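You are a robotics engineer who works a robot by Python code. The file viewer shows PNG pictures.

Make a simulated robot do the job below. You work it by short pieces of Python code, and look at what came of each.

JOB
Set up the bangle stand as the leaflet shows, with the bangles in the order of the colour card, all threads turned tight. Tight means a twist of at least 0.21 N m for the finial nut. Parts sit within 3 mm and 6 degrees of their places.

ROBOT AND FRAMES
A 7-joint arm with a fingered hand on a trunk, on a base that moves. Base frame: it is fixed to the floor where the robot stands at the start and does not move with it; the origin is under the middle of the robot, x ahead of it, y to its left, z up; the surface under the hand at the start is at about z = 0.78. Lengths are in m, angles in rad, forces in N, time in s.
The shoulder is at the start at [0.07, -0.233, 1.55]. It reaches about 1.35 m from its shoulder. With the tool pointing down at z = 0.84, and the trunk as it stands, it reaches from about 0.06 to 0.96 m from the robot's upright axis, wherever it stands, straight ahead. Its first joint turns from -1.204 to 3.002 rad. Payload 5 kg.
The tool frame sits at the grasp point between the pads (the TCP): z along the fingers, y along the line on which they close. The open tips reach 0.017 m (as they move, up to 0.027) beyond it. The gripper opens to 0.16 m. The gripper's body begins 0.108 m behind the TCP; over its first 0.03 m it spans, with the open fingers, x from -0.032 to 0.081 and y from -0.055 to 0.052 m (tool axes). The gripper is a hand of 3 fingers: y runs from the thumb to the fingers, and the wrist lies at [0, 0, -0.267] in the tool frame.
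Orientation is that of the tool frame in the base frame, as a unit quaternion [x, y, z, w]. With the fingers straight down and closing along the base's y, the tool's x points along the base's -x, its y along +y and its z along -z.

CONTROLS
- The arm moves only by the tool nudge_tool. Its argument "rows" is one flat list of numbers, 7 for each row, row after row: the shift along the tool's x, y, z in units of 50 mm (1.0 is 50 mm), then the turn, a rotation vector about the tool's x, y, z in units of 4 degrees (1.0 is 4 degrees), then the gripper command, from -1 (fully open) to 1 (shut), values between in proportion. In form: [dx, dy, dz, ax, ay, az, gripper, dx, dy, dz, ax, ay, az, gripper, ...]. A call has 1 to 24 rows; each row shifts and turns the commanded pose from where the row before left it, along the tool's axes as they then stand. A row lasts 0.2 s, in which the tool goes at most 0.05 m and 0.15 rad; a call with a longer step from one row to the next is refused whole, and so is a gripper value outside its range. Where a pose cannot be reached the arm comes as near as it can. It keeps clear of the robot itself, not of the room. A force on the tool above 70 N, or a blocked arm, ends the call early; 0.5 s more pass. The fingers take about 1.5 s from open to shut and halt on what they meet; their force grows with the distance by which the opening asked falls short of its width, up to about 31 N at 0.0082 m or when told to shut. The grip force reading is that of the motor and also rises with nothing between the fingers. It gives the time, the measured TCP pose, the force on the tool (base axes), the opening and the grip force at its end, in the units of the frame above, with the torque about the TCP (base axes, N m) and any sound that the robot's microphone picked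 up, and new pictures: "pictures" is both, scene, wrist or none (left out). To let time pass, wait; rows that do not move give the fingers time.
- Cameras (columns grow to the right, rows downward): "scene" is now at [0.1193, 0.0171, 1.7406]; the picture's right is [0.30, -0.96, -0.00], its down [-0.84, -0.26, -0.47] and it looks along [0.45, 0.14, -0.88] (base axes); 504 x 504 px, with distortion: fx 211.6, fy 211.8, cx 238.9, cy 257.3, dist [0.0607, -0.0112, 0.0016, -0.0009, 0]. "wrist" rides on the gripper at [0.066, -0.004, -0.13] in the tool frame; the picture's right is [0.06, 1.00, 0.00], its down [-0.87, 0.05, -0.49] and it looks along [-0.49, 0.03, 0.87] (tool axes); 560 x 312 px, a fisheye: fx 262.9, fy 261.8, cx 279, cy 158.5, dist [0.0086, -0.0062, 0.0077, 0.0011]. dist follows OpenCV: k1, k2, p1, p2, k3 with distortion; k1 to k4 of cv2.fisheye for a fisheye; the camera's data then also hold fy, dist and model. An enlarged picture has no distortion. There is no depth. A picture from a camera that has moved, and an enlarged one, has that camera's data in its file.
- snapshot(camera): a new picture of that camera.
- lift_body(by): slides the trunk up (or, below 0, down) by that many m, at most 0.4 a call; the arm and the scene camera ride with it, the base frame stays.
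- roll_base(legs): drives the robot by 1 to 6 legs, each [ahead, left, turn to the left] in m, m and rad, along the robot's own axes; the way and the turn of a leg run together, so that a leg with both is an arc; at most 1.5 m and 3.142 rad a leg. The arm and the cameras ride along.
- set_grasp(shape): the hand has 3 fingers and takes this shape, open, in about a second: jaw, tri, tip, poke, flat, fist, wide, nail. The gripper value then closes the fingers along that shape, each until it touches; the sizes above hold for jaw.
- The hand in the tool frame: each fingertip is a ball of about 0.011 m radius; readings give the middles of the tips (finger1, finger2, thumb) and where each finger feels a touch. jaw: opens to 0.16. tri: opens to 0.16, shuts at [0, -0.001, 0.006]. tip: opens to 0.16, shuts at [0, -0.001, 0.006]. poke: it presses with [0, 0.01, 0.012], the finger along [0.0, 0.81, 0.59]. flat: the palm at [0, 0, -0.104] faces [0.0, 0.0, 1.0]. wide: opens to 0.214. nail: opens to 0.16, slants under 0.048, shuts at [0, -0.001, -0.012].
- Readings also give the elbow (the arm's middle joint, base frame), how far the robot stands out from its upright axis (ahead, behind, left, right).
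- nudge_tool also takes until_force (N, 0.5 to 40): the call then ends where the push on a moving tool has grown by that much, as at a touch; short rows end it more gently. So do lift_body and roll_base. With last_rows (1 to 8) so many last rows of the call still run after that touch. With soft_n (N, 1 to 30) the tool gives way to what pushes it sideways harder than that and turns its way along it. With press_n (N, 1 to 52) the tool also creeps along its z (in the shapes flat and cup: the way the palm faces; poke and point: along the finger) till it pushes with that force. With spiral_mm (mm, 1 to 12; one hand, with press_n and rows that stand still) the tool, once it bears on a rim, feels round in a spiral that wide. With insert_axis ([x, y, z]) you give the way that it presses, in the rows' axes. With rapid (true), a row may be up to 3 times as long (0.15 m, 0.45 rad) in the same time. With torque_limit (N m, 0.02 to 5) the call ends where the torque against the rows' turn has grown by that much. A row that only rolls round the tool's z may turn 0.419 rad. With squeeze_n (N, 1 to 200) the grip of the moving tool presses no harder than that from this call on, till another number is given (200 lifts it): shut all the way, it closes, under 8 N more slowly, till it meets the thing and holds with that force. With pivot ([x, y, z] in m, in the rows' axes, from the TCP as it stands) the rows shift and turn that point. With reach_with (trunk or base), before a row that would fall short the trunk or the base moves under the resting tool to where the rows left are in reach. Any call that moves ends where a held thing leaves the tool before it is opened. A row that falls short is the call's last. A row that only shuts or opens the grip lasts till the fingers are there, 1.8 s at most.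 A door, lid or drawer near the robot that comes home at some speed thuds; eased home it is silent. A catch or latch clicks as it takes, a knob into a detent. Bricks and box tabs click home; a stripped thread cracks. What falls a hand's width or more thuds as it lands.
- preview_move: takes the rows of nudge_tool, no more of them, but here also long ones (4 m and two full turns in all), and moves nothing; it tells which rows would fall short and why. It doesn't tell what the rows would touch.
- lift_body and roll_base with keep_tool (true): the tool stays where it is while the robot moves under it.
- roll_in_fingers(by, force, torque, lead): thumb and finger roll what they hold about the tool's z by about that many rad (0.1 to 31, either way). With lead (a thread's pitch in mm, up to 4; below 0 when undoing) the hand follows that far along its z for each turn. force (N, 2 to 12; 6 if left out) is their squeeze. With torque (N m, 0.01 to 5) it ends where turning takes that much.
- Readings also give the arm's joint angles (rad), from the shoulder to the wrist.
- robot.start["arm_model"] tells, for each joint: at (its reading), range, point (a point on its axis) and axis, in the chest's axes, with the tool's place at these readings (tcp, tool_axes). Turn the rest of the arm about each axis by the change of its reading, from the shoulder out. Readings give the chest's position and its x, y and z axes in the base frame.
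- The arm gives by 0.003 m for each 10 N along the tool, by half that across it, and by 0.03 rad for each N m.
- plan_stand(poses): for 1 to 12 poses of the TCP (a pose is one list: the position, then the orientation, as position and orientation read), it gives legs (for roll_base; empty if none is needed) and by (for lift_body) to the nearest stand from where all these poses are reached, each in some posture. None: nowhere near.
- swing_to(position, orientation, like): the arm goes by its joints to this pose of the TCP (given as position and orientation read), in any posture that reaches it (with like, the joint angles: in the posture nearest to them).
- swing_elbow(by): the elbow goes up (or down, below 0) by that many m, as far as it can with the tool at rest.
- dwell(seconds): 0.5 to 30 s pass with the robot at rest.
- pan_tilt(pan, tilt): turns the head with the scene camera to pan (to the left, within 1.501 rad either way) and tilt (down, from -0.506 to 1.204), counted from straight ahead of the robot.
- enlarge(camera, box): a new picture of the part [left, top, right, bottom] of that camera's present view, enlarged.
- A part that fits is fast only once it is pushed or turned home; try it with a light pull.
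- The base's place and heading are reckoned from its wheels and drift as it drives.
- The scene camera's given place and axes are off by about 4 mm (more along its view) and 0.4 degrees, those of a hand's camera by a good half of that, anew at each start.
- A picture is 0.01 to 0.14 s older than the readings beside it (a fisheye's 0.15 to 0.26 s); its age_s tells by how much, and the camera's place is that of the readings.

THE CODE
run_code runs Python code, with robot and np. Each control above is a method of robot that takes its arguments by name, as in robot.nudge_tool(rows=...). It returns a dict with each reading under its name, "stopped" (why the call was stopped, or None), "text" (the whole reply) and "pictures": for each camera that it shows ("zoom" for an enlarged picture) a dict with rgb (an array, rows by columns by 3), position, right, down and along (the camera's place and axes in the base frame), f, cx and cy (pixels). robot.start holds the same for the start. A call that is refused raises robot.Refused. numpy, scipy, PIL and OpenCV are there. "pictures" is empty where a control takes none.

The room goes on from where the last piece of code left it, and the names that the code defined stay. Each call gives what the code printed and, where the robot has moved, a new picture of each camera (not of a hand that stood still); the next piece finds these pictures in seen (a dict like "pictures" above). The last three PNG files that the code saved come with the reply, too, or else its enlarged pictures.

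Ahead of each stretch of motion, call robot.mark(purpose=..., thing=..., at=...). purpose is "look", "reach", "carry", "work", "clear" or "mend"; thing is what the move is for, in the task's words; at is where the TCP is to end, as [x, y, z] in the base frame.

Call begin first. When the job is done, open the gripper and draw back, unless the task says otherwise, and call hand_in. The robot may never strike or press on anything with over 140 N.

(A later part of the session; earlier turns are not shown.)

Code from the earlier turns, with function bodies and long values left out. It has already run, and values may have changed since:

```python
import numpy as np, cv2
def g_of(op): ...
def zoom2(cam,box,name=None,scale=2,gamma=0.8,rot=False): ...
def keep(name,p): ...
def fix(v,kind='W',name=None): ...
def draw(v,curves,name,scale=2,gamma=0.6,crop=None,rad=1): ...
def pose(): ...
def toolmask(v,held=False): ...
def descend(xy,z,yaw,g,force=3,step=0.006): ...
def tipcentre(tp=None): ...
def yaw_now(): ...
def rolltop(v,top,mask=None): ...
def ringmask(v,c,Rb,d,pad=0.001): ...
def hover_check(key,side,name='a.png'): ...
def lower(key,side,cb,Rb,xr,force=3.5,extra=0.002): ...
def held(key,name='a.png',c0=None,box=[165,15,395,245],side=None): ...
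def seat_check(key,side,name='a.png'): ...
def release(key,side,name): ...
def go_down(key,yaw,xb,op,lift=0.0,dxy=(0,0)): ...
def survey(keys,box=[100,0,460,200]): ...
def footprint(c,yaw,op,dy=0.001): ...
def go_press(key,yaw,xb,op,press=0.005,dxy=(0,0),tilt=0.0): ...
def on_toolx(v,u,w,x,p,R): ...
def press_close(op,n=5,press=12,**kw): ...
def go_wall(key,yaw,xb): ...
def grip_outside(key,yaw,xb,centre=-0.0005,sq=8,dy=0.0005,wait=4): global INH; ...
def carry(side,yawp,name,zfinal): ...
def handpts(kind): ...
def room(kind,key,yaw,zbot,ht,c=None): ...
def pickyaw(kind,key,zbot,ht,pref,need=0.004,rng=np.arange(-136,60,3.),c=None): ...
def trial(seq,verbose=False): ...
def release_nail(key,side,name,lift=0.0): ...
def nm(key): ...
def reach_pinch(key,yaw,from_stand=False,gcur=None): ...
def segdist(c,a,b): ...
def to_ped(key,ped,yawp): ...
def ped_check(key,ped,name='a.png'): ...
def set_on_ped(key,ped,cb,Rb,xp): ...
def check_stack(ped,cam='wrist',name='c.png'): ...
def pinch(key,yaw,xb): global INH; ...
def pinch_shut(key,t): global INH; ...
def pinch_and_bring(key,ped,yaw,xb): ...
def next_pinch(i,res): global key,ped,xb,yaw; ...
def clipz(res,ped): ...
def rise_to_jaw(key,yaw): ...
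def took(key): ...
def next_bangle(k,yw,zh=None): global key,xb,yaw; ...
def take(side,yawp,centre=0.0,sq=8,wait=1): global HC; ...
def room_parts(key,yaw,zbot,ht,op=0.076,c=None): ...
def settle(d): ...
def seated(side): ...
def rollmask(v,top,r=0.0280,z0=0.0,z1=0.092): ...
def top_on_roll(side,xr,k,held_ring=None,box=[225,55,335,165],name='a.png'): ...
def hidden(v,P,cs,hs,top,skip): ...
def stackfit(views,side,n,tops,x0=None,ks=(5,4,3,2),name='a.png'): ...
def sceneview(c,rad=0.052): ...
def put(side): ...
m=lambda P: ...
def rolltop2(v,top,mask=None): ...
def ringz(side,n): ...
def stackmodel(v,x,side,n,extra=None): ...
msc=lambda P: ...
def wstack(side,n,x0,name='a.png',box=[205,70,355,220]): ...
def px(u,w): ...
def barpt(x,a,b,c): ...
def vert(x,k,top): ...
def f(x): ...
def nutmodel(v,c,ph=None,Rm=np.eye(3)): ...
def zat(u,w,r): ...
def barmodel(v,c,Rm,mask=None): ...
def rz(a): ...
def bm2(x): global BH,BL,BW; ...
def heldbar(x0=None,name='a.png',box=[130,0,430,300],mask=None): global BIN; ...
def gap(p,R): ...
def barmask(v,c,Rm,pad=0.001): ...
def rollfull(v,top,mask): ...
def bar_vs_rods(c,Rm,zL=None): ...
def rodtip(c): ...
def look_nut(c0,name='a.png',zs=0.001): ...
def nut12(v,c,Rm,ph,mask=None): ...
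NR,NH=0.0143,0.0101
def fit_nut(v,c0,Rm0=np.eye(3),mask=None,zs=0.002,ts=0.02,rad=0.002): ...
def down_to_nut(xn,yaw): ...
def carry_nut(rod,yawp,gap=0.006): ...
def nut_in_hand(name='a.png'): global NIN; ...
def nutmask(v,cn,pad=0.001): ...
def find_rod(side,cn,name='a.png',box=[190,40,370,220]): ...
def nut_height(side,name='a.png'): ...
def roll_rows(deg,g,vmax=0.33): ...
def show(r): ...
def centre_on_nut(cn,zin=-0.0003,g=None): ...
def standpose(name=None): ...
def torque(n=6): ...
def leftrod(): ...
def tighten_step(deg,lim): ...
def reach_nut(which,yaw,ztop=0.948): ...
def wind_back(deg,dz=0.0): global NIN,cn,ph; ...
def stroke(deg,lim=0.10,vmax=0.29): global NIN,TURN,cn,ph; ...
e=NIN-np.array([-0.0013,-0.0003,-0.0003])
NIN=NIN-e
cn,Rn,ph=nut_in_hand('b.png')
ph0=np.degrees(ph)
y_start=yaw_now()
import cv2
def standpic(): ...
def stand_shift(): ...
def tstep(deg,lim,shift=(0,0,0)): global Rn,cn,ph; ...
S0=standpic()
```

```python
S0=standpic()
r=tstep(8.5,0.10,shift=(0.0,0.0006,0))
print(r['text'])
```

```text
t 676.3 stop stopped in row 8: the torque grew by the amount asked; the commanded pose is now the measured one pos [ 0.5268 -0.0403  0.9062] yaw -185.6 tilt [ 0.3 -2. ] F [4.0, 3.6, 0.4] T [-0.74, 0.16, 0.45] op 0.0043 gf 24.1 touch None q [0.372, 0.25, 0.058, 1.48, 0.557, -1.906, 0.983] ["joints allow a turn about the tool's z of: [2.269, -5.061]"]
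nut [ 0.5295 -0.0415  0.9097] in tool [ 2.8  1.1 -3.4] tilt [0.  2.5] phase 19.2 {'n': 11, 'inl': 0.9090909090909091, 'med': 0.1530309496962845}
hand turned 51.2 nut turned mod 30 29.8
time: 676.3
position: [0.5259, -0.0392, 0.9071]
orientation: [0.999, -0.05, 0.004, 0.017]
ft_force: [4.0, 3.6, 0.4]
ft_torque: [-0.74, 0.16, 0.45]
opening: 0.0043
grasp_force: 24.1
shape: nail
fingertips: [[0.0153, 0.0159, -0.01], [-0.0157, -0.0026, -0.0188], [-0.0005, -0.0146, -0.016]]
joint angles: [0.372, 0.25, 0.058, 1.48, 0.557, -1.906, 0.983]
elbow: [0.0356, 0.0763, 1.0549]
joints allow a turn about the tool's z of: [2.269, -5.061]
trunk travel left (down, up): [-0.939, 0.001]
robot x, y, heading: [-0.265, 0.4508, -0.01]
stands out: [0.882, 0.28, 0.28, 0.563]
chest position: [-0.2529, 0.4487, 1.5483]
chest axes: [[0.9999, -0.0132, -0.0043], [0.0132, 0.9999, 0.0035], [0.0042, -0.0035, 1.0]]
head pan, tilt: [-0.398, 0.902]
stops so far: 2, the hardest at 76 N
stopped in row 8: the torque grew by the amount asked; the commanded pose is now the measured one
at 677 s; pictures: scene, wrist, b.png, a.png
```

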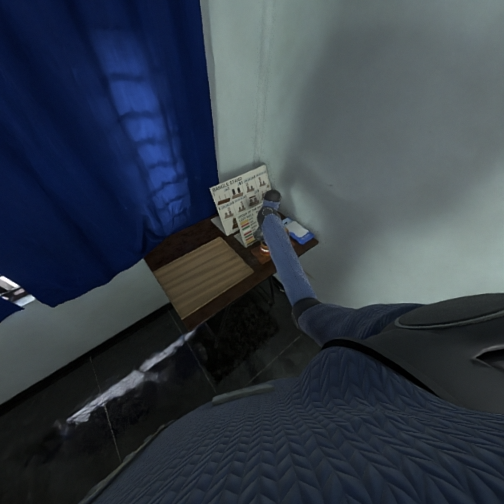

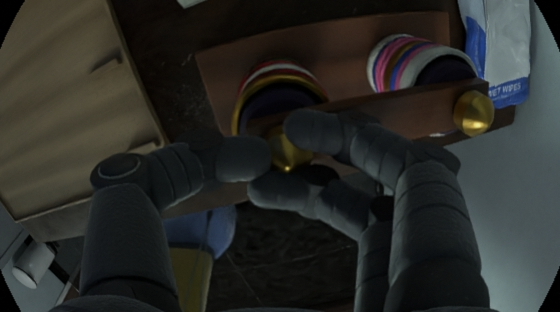

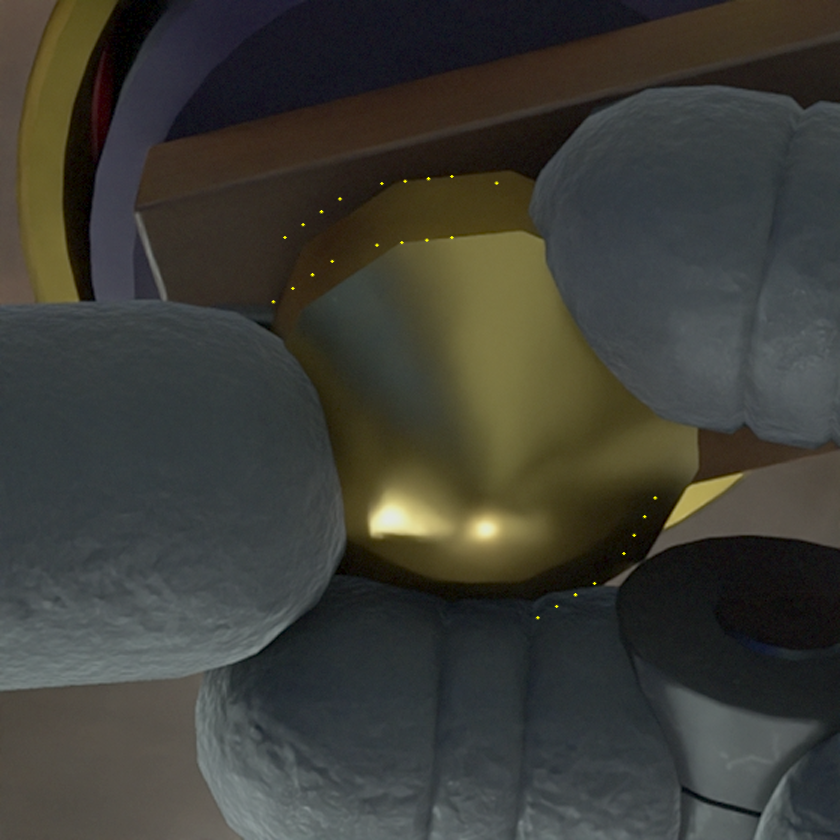

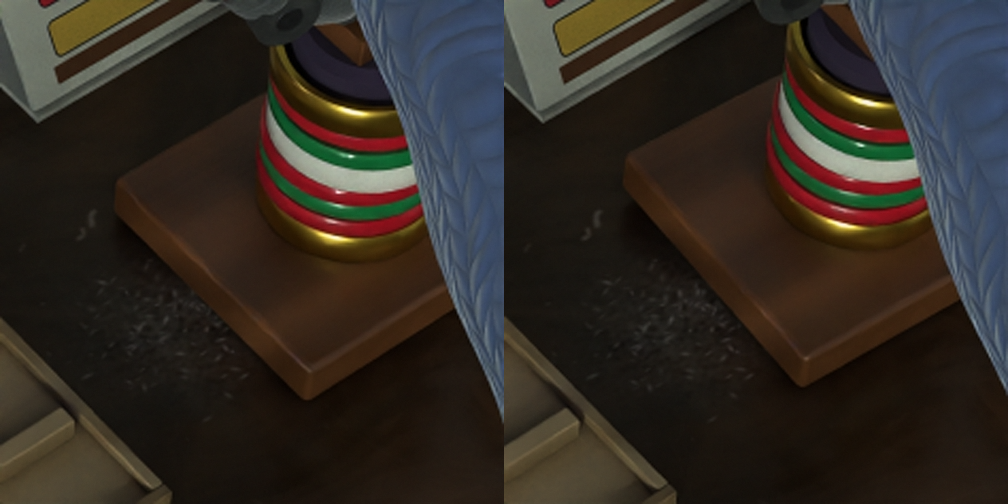

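```python
robot.mark(purpose='mend',thing='left finial nut',at=[0.526,-0.040,0.907])
for sq in (15,9,5,2.5):
    r=show(robot.nudge_tool(rows=[0,0,0,0,0,0,1.0]*2,squeeze_n=sq))
    print(r['fingertips'])
stand_shift()
zoom2('wrist',[228,100,328,200],'b.png')
```

```text
t 677.8 stop None pos [ 0.5267 -0.0408  0.9095] yaw -186.2 tilt [ 0.4 -1.1] F [7.0, 3.1, 4.7] T [-0.08, 0.15, 0.05] op 0.0 gf 16.2 touch [[0.0107, 0.0124, -0.0097], [-0.0116, 0.0034, -0.0152], [-0.0008, -0.0088, -0.0097]] q [0.377, 0.244, 0.068, 1.477, 0.559, -1.915, 0.979] ["joints allow a turn about the tool's z of: [2.269, -5.061]"]
[[0.015, 0.0127, -0.0084], [-0.0155, -0.0045, -0.0204], [-0.0001, -0.0147, -0.014]]
t 678.6 stop None pos [ 0.5268 -0.0408  0.9096] yaw -186.2 tilt [ 0.5 -1.1] F [6.5, 2.3, 5.2] T [-0.08, 0.16, 0.02] op 0.0 gf 9.7 touch [[0.0108, 0.0118, -0.0088], [-0.0113, 0.0025, -0.0135], [0.0001, -0.0091, -0.0091]] q [0.377, 0.244, 0.07, 1.478, 0.559, -1.915, 0.979] ["joints allow a turn about the tool's z of: [2.269, -5.061]"]
[[0.015, 0.0127, -0.0084], [-0.0155, -0.0045, -0.0204], [-0.0001, -0.0147, -0.014]]
t 679.1 stop None pos [ 0.5267 -0.0408  0.9096] yaw -186.2 tilt [ 0.5 -1.1] F [6.6, 2.1, 5.0] T [-0.13, 0.09, 0.01] op 0.0 gf 5.7 touch [[0.0108, 0.0125, -0.0096], [-0.0101, 0.0007, -0.0131], [-0.0002, -0.01, -0.0102]] q [0.377, 0.244, 0.07, 1.478, 0.559, -1.915, 0.979] ["joints allow a turn about the tool's z of: [2.269, -5.061]"]
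[[0.015, 0.0127, -0.0084], [-0.0155, -0.0045, -0.0204], [0.0, -0.0153, -0.0138]]
t 679.8 stop None pos [ 0.5268 -0.0406  0.9097] yaw -186.2 tilt [ 0.5 -1. ] F [6.8, 3.8, 4.7] T [-0.05, 0.07, 0.06] op 0.0 gf 3.2 touch [[0.0103, 0.0124, -0.0088], [-0.0093, 0.0013, -0.0132], [-0.0016, -0.0092, -0.0108]] q [0.377, 0.244, 0.07, 1.478, 0.559, -1.915, 0.979] ["joints allow a turn about the tool's z of: [2.269, -5.061]"]
[[0.015, 0.0127, -0.0084], [-0.0155, -0.0045, -0.0204], [0.0, -0.0153, -0.0138]]
at 680 s; pictures: scene, wrist, a.png, b.png
```

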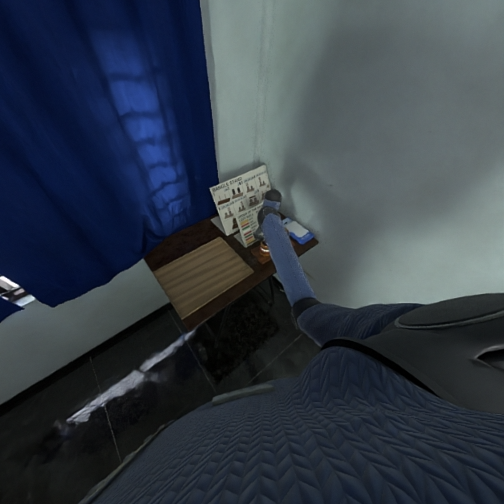

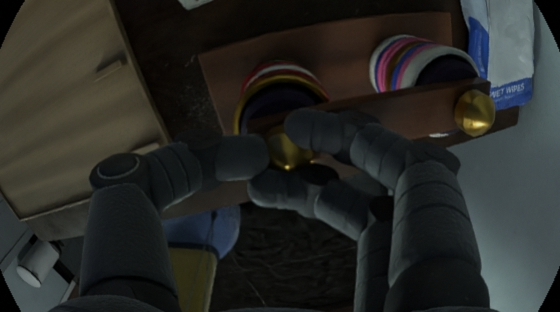

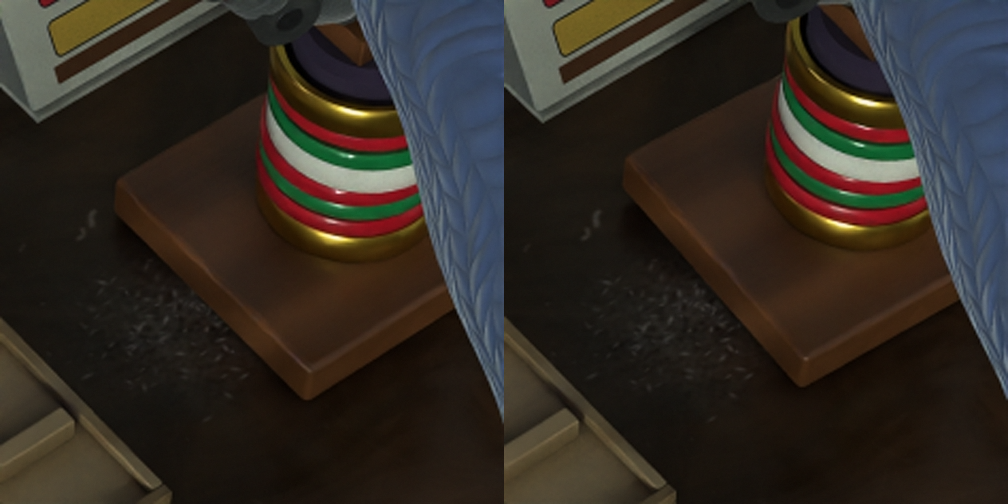

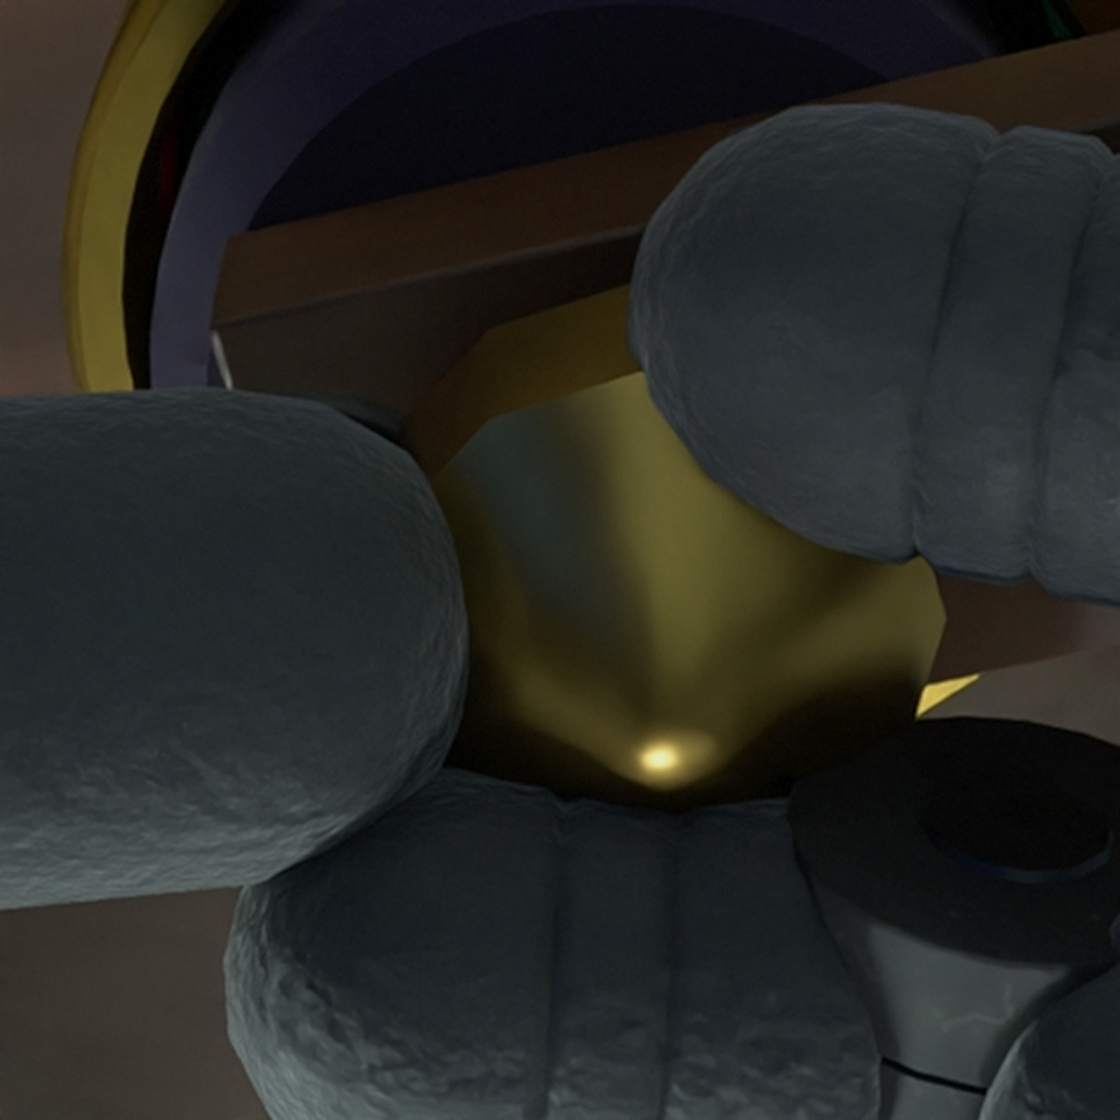

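```python
d=np.array([0.93,0.36,0.0])
p,R=pose(); s=R.inv().apply(d*0.0007)/0.05
r=show(robot.nudge_tool(rows=[float(s[0]),float(s[1]),float(s[2]),0,0,0,1.0]*5))
print(r['fingertips'])
stand_shift()
zoom2('wrist',[228,100,328,200],'b.png')
```

```text
t 681.2 stop None pos [ 0.5288 -0.0398  0.9078] yaw -186.2 tilt [ 0.3 -1. ] F [6.6, 1.9, 4.5] T [0.0, 0.16, 0.04] op 0.0 gf 2.1 touch [[0.0113, 0.0123, -0.0085], [-0.0107, 0.0011, -0.0117], [-0.0012, -0.0083, -0.0081]] q [0.382, 0.243, 0.068, 1.47, 0.559, -1.913, 0.979] ["joints allow a turn about the tool's z of: [2.443, -5.061]"]
[[0.0151, 0.0136, -0.0101], [-0.0155, -0.0045, -0.0204], [0.0, -0.0153, -0.0138]]
at 681 s; pictures: scene, wrist, a.png, b.png
```

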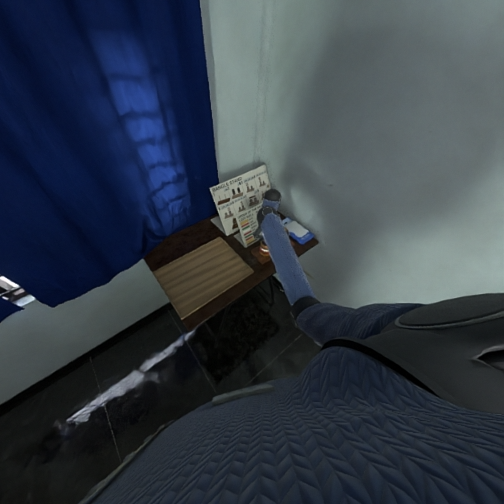

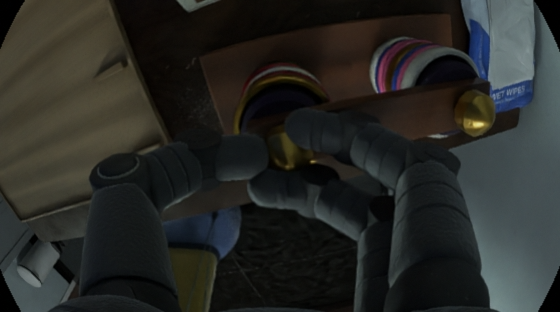

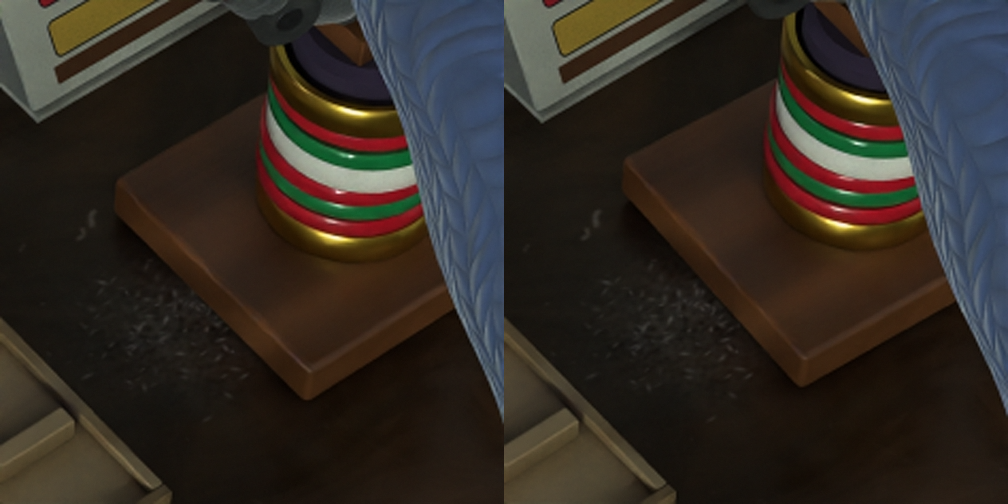

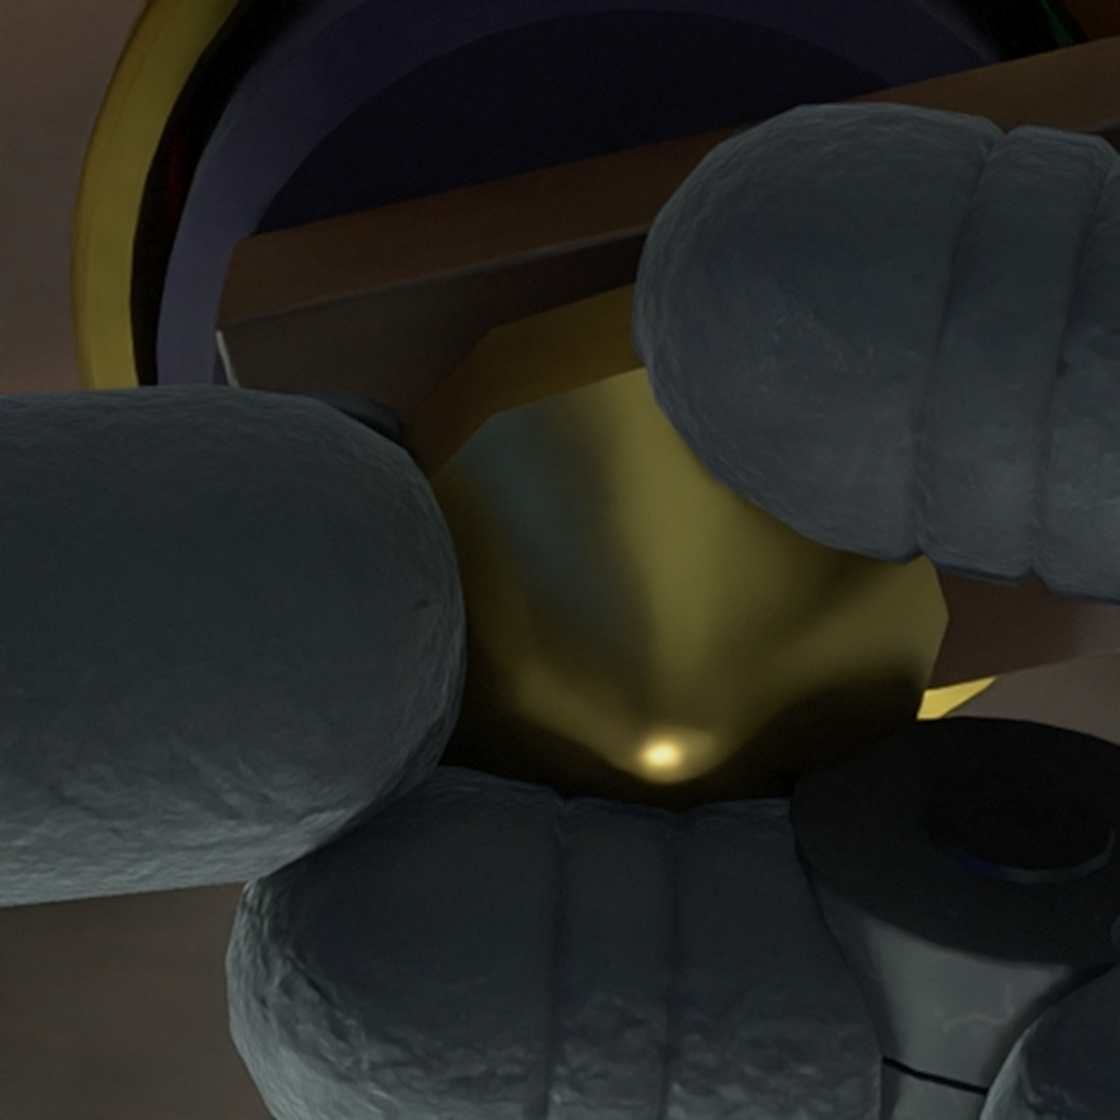

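```python
d=np.array([0.96,0.28,0.0])
for i in range(4):
    p,R=pose(); s=R.inv().apply(d*0.0006)/0.05
    r=show(robot.nudge_tool(rows=[float(s[0]),float(s[1]),float(s[2]),0,0,0,1.0]*3))
    if np.dot(r['ft_force'],d)<3.0: break
print(r['fingertips'])
stand_shift()
zoom2('wrist',[228,100,328,200],'b.png')
```

```text
t 681.9 stop None pos [ 0.5319 -0.0383  0.9083] yaw -186.1 tilt [ 0.2 -1.1] F [7.3, -0.2, 2.9] T [-0.04, 0.18, 0.06] op 0.0 gf 2.4 touch [[0.0108, 0.0129, -0.0086], [-0.0109, 0.0021, -0.0111], [0.0003, -0.0085, -0.0073]] q [0.386, 0.241, 0.068, 1.466, 0.557, -1.911, 0.981] ["joints allow a turn about the tool's z of: [2.443, -5.061]"]
t 682.6 stop None pos [ 0.5322 -0.0383  0.9083] yaw -186.1 tilt [ 0.2 -1.1] F [3.1, 2.6, 2.3] T [-0.01, 0.13, 0.05] op 0.0 gf 1.7 touch [[0.0113, 0.013, -0.0089], [-0.0113, 0.0013, -0.0124], [-0.001, -0.0078, -0.0074]] q [0.387, 0.241, 0.068, 1.464, 0.557, -1.911, 0.981] ["joints allow a turn about the tool's z of: [2.443, -5.061]"]
t 683.4 stop None pos [ 0.5323 -0.0381  0.9083] yaw -186.2 tilt [ 0.3 -1.1] F [-3.9, 1.0, 3.6] T [-0.06, 0.1, 0.01] op 0.0 gf 2.6 touch [[0.0109, 0.0128, -0.0082], [-0.011, 0.0021, -0.0123], [-0.001, -0.0072, -0.006]] q [0.387, 0.241, 0.068, 1.461, 0.557, -1.909, 0.981] ["joints allow a turn about the tool's z of: [2.443, -5.061]"]
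[[0.0151, 0.0136, -0.0101], [-0.015, -0.0041, -0.0189], [0.0002, -0.0147, -0.0129]]
at 683 s; pictures: scene, wrist, a.png, b.png
```

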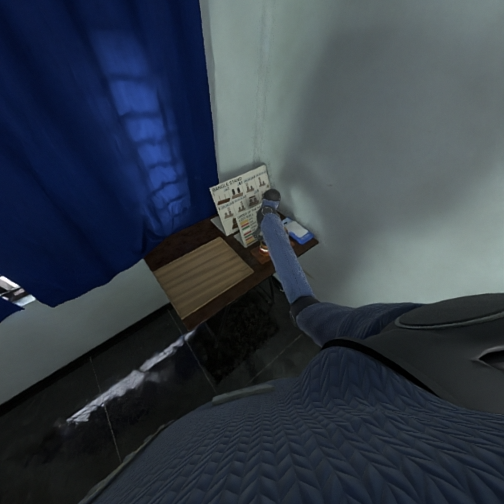

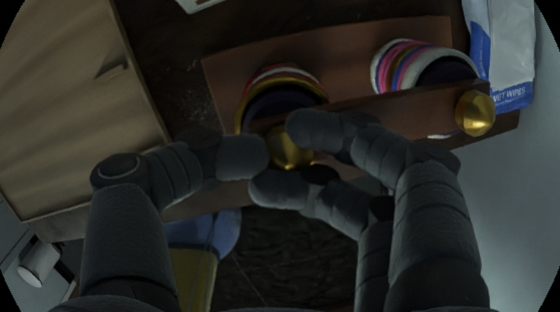

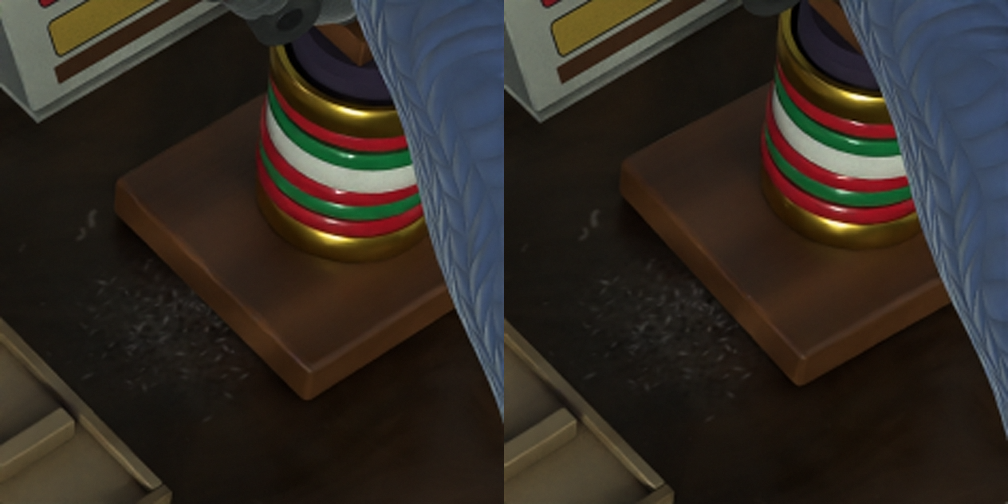

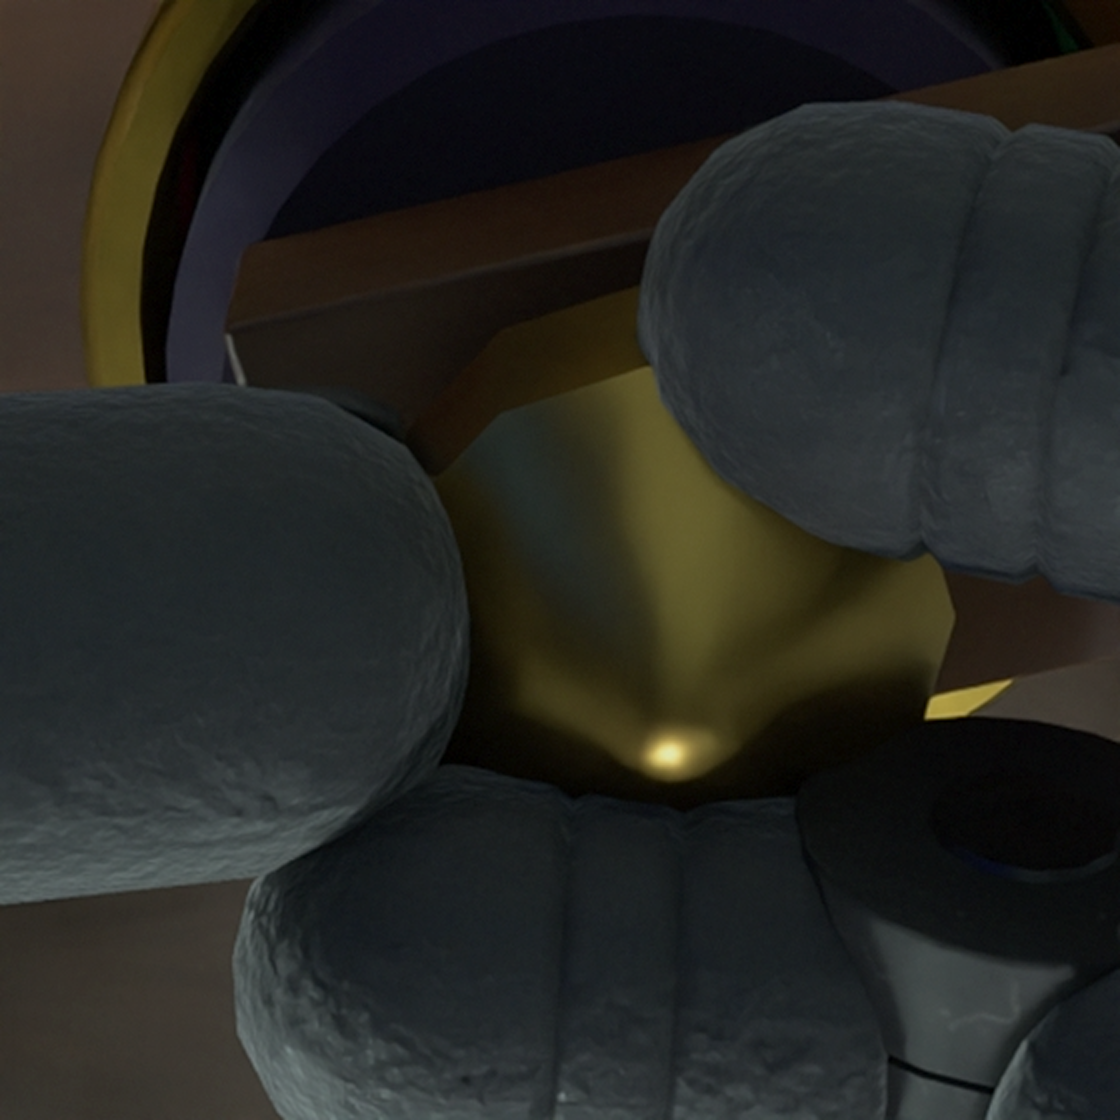

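```python
p,R=pose(); s=R.inv().apply([-0.0011,0.0,0.0008])/0.05
r=show(robot.nudge_tool(rows=[float(s[0]),float(s[1]),float(s[2]),0,0,0,g_of(0.038), 0,0,0,0,0,0,g_of(0.038)],squeeze_n=8))
print(r['fingertips'])
NIN=np.array([0.0035,0.0013,0.002])
p,R=pose();v=fix(keep('nutH',zoom2('wrist',[228,95,338,205])),'W');tm=toolmask(v)
cn,Rn,ph,info=fit_nut(v,p+R.apply(NIN),mask=tm,rad=0.004,ts=0.04);NIN=R.inv().apply(cn-p)
print('nut',cn,'in tool',(NIN*1000).round(1),'tilt',np.degrees(Rn[:2,2]).round(1),'phase',np.degrees(ph).round(1),info)
P,T,k=nut12(v,cn,Rn,ph,tm);draw(v,[P[k]],'b.png',scale=1.5)
stand_shift()
```

```text
t 684.3 stop None pos [ 0.5327 -0.0315  0.9072] yaw -186.1 tilt [ 0.3 -1. ] F [-1.4, 14.2, 2.8] T [-0.18, 0.05, -0.12] op 0.0419 gf 0.1 touch [[0.0114, 0.0294, -0.0092], [-0.01, 0.012, -0.0114], None] q [0.387, 0.237, 0.063, 1.463, 0.56, -1.908, 0.984] ["joints allow a turn about the tool's z of: [2.443, -5.061]"]
[[0.0148, 0.0329, -0.012], [-0.0148, 0.0119, -0.0192], [0.0, -0.0314, -0.0134]]
nut [ 0.5376 -0.0371  0.9058] in tool [5.5 5.  1.6] tilt [ 1.4 -0.5] phase 27.2 {'n': 21, 'inl': 0.8571428571428571, 'med': 0.2961958407954908}
at 685 s; pictures: scene, wrist, b.png, a.png
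```

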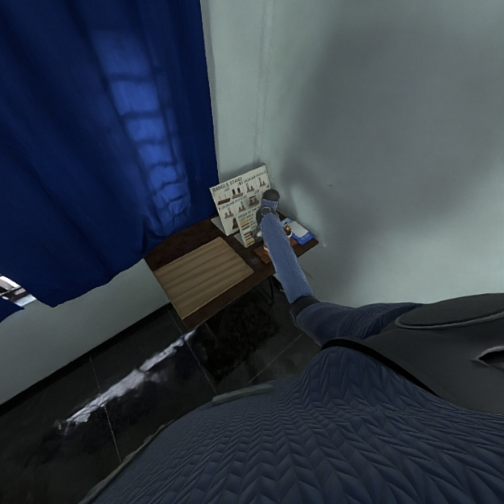

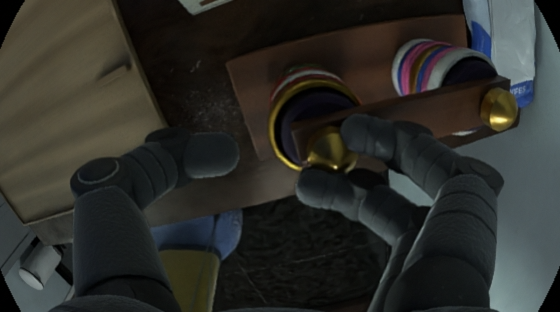

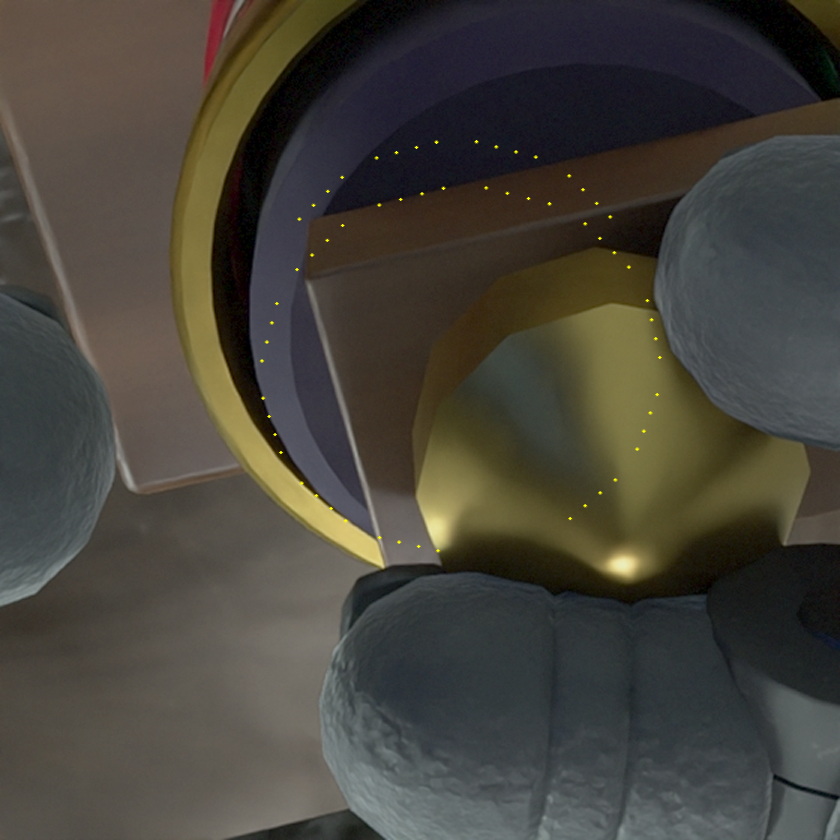

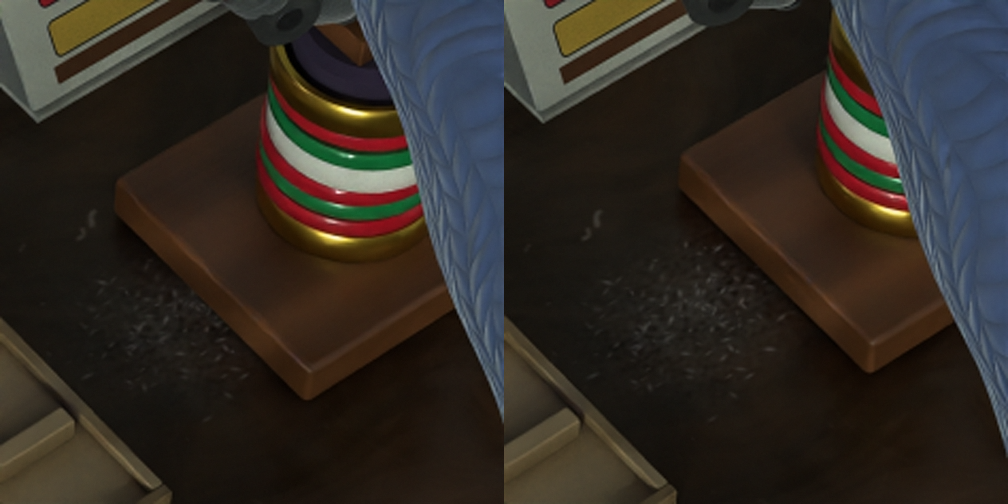

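```python
robot.mark(purpose='mend',thing='left finial nut',at=[0.532,-0.038,0.935])
r=show(robot.nudge_tool(rows=[0,0,0,0,0,0,g_of(0.030),0,0,0,0,0,0,g_of(0.024),0,0,0,0,0,0,g_of(0.018),0,0,0,0,0,0,g_of(0.012)],squeeze_n=1.5))
print(r['fingertips'])
stand_shift()
zoom2('wrist',[228,80,388,230],'b.png')
```

```text
t 705.1 stop None pos [ 0.5323 -0.0384  0.9096] yaw -186.5 tilt [ 0.4 -1.2] F [-2.3, 2.1, 7.2] T [-0.22, 0.05, -0.16] op 0.0396 gf 1.0 touch [[0.0104, 0.0357, -0.0093], [-0.0107, 0.0223, -0.0109], None] q [0.387, 0.243, 0.061, 1.463, 0.56, -1.908, 0.988] ["joints allow a turn about the tool's z of: [2.443, -5.061]"]
[[0.0148, 0.0401, -0.0084], [-0.015, 0.0189, -0.0176], [0.0, -0.0314, -0.0134]]
at 706 s; pictures: scene, wrist, a.png, b.png
```

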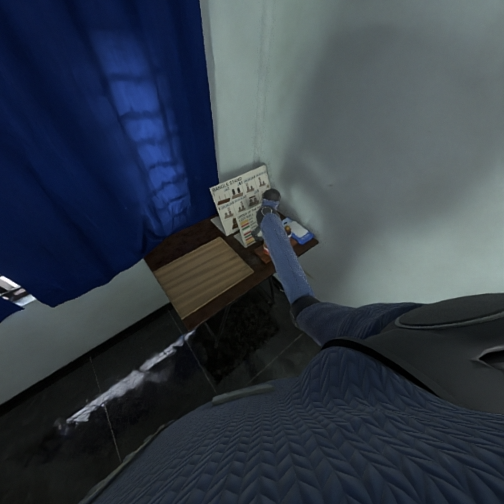

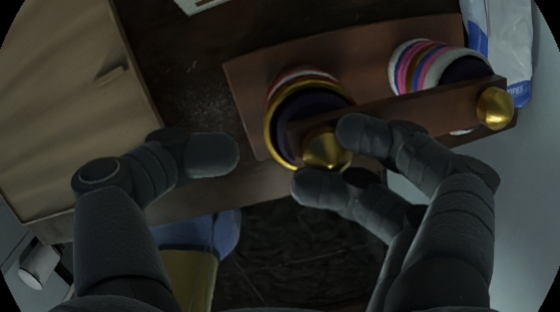

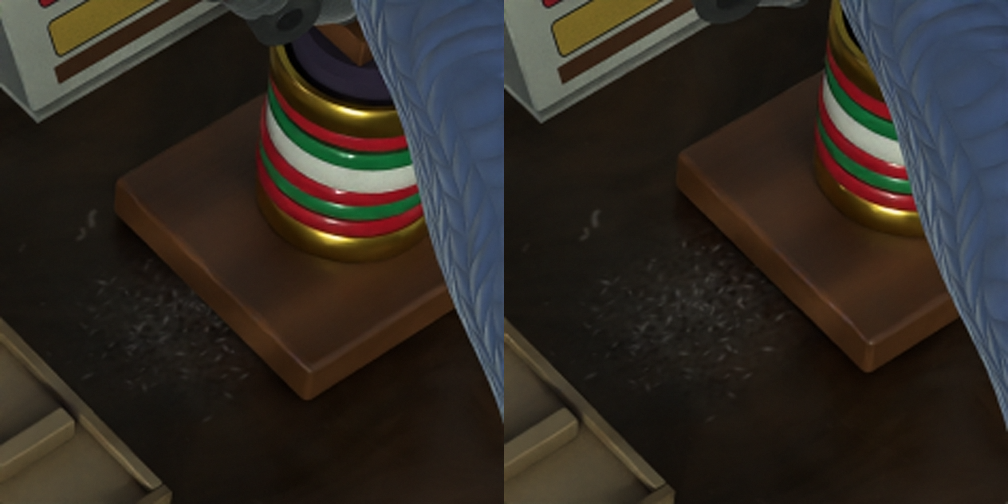

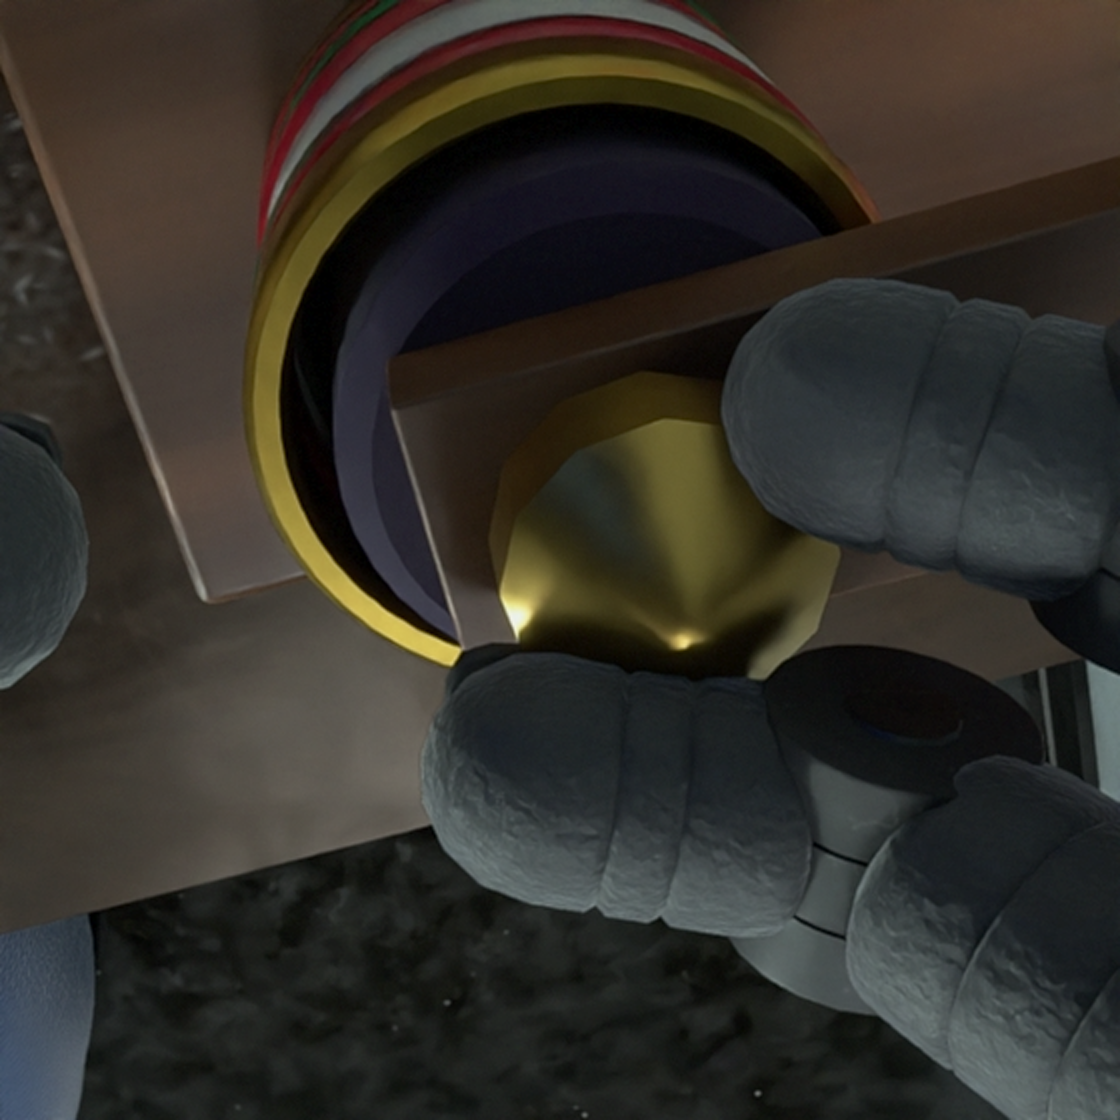

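```python
p,R=pose(); s=R.inv().apply([0,0.0,0.0018])/0.05
r=show(robot.nudge_tool(rows=[float(s[0]),float(s[1]),float(s[2]),0,0,0,g_of(0.012)]*6,until_force=11))
print(r['fingertips'])
stand_shift()
zoom2('wrist',[228,80,388,230],'b.png')
```

```text
t 709.1 stop None pos [ 0.5299 -0.0373  0.9154] yaw -186.3 tilt [ 0.4 -0.6] F [0.3, 0.3, -7.2] T [0.15, -0.1, -0.12] op 0.0398 gf 1.5 touch [[0.0088, 0.0372, 0.0022], [-0.0106, 0.0249, -0.0062], None] q [0.387, 0.243, 0.068, 1.478, 0.559, -1.925, 0.984] ["joints allow a turn about the tool's z of: [2.269, -5.061]"]
[[0.0149, 0.0418, -0.0081], [-0.0155, 0.0225, -0.0143], [0.0, -0.0314, -0.0134]]
at 710 s; pictures: scene, wrist, a.png, b.png
```

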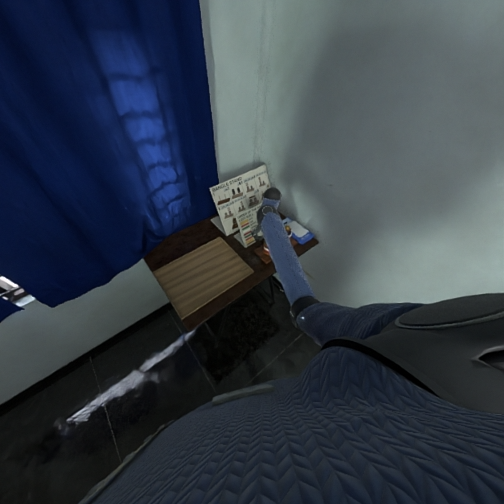

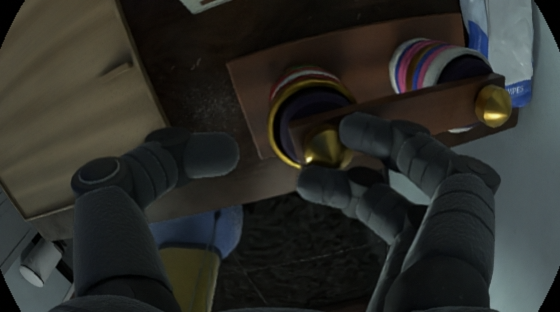

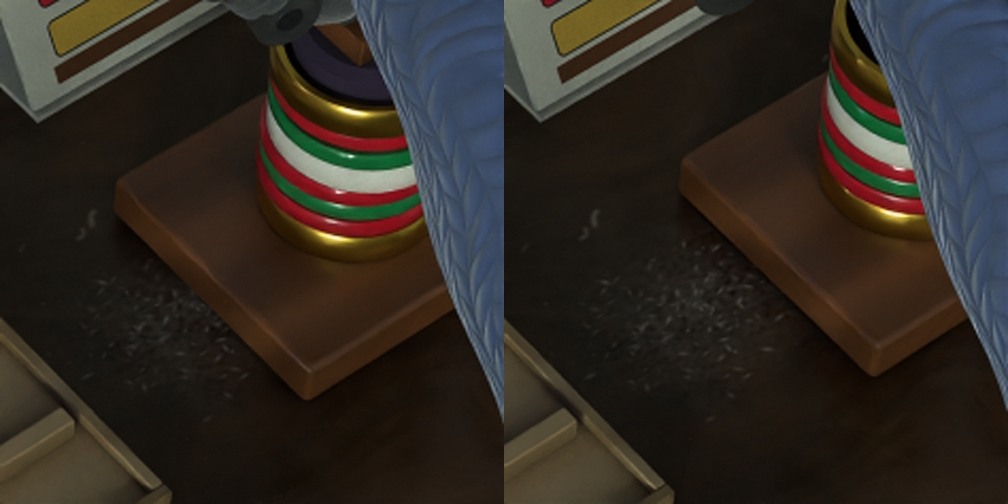

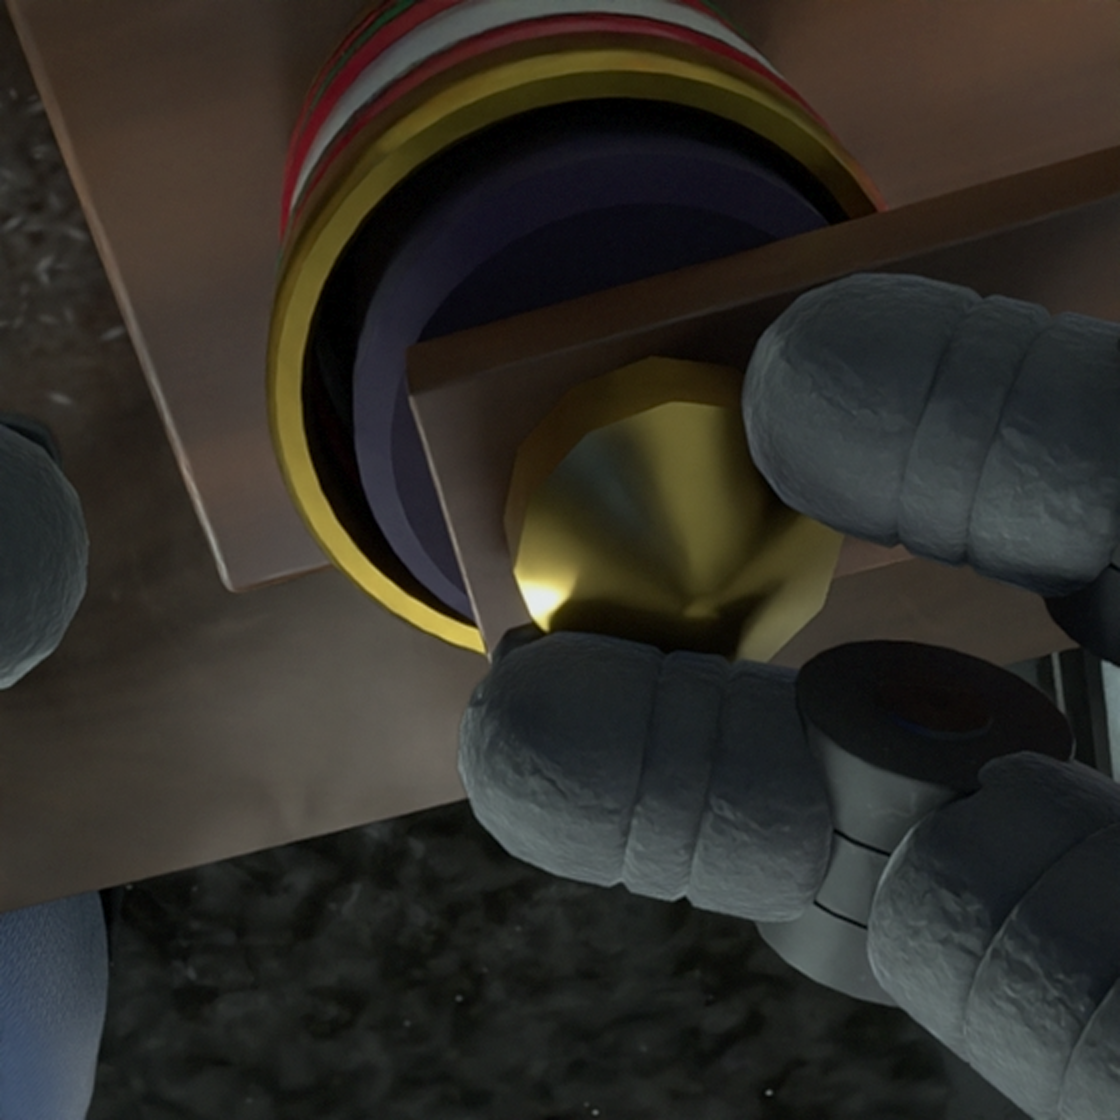

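```python
print(NR,NH)
def unwind_step(deg,F,gop=0.040,piv=(0.002,0.0255,0)):
    p,R=pose()
    sh=np.array(F,float)*[0.00035,0.00035,0.0003]+[0,0,0.0003*2]
    n=np.linalg.norm(sh)
    if n>0.0025: sh*=0.0025/n
    s=R.inv().apply(sh)/0.05/3
    rows=[float(s[0]),float(s[1]),float(s[2]),0,0,deg/3/4,g_of(gop)]*3
    r=show(robot.nudge_tool(rows=rows,pivot=list(piv),squeeze_n=8))
    print('   tips',r['fingertips'])
    return r
r=unwind_step(6,[0.3,0.3,-7.2])
stand_shift()
zoom2('wrist',[228,80,388,230],'b.png')
```

```text
0.0143 0.0101
t 712.6 stop None pos [ 0.5342 -0.0385  0.9145] yaw -192.2 tilt [ 1.  -0.7] F [-2.4, -1.0, -3.1] T [-0.07, -0.19, -0.04] op 0.0406 gf 0.0 touch [[0.0088, 0.0367, 0.0022], [-0.0101, 0.0247, -0.0073], None] q [0.391, 0.248, 0.056, 1.47, 0.6, -1.918, 1.054] ["joints allow a turn about the tool's z of: [2.269, -5.061]"]
   tips [[0.0148, 0.0418, -0.0091], [-0.0155, 0.0225, -0.0143], [0.0002, -0.0314, -0.0126]]
at 713 s; pictures: scene, wrist, a.png, b.png
```

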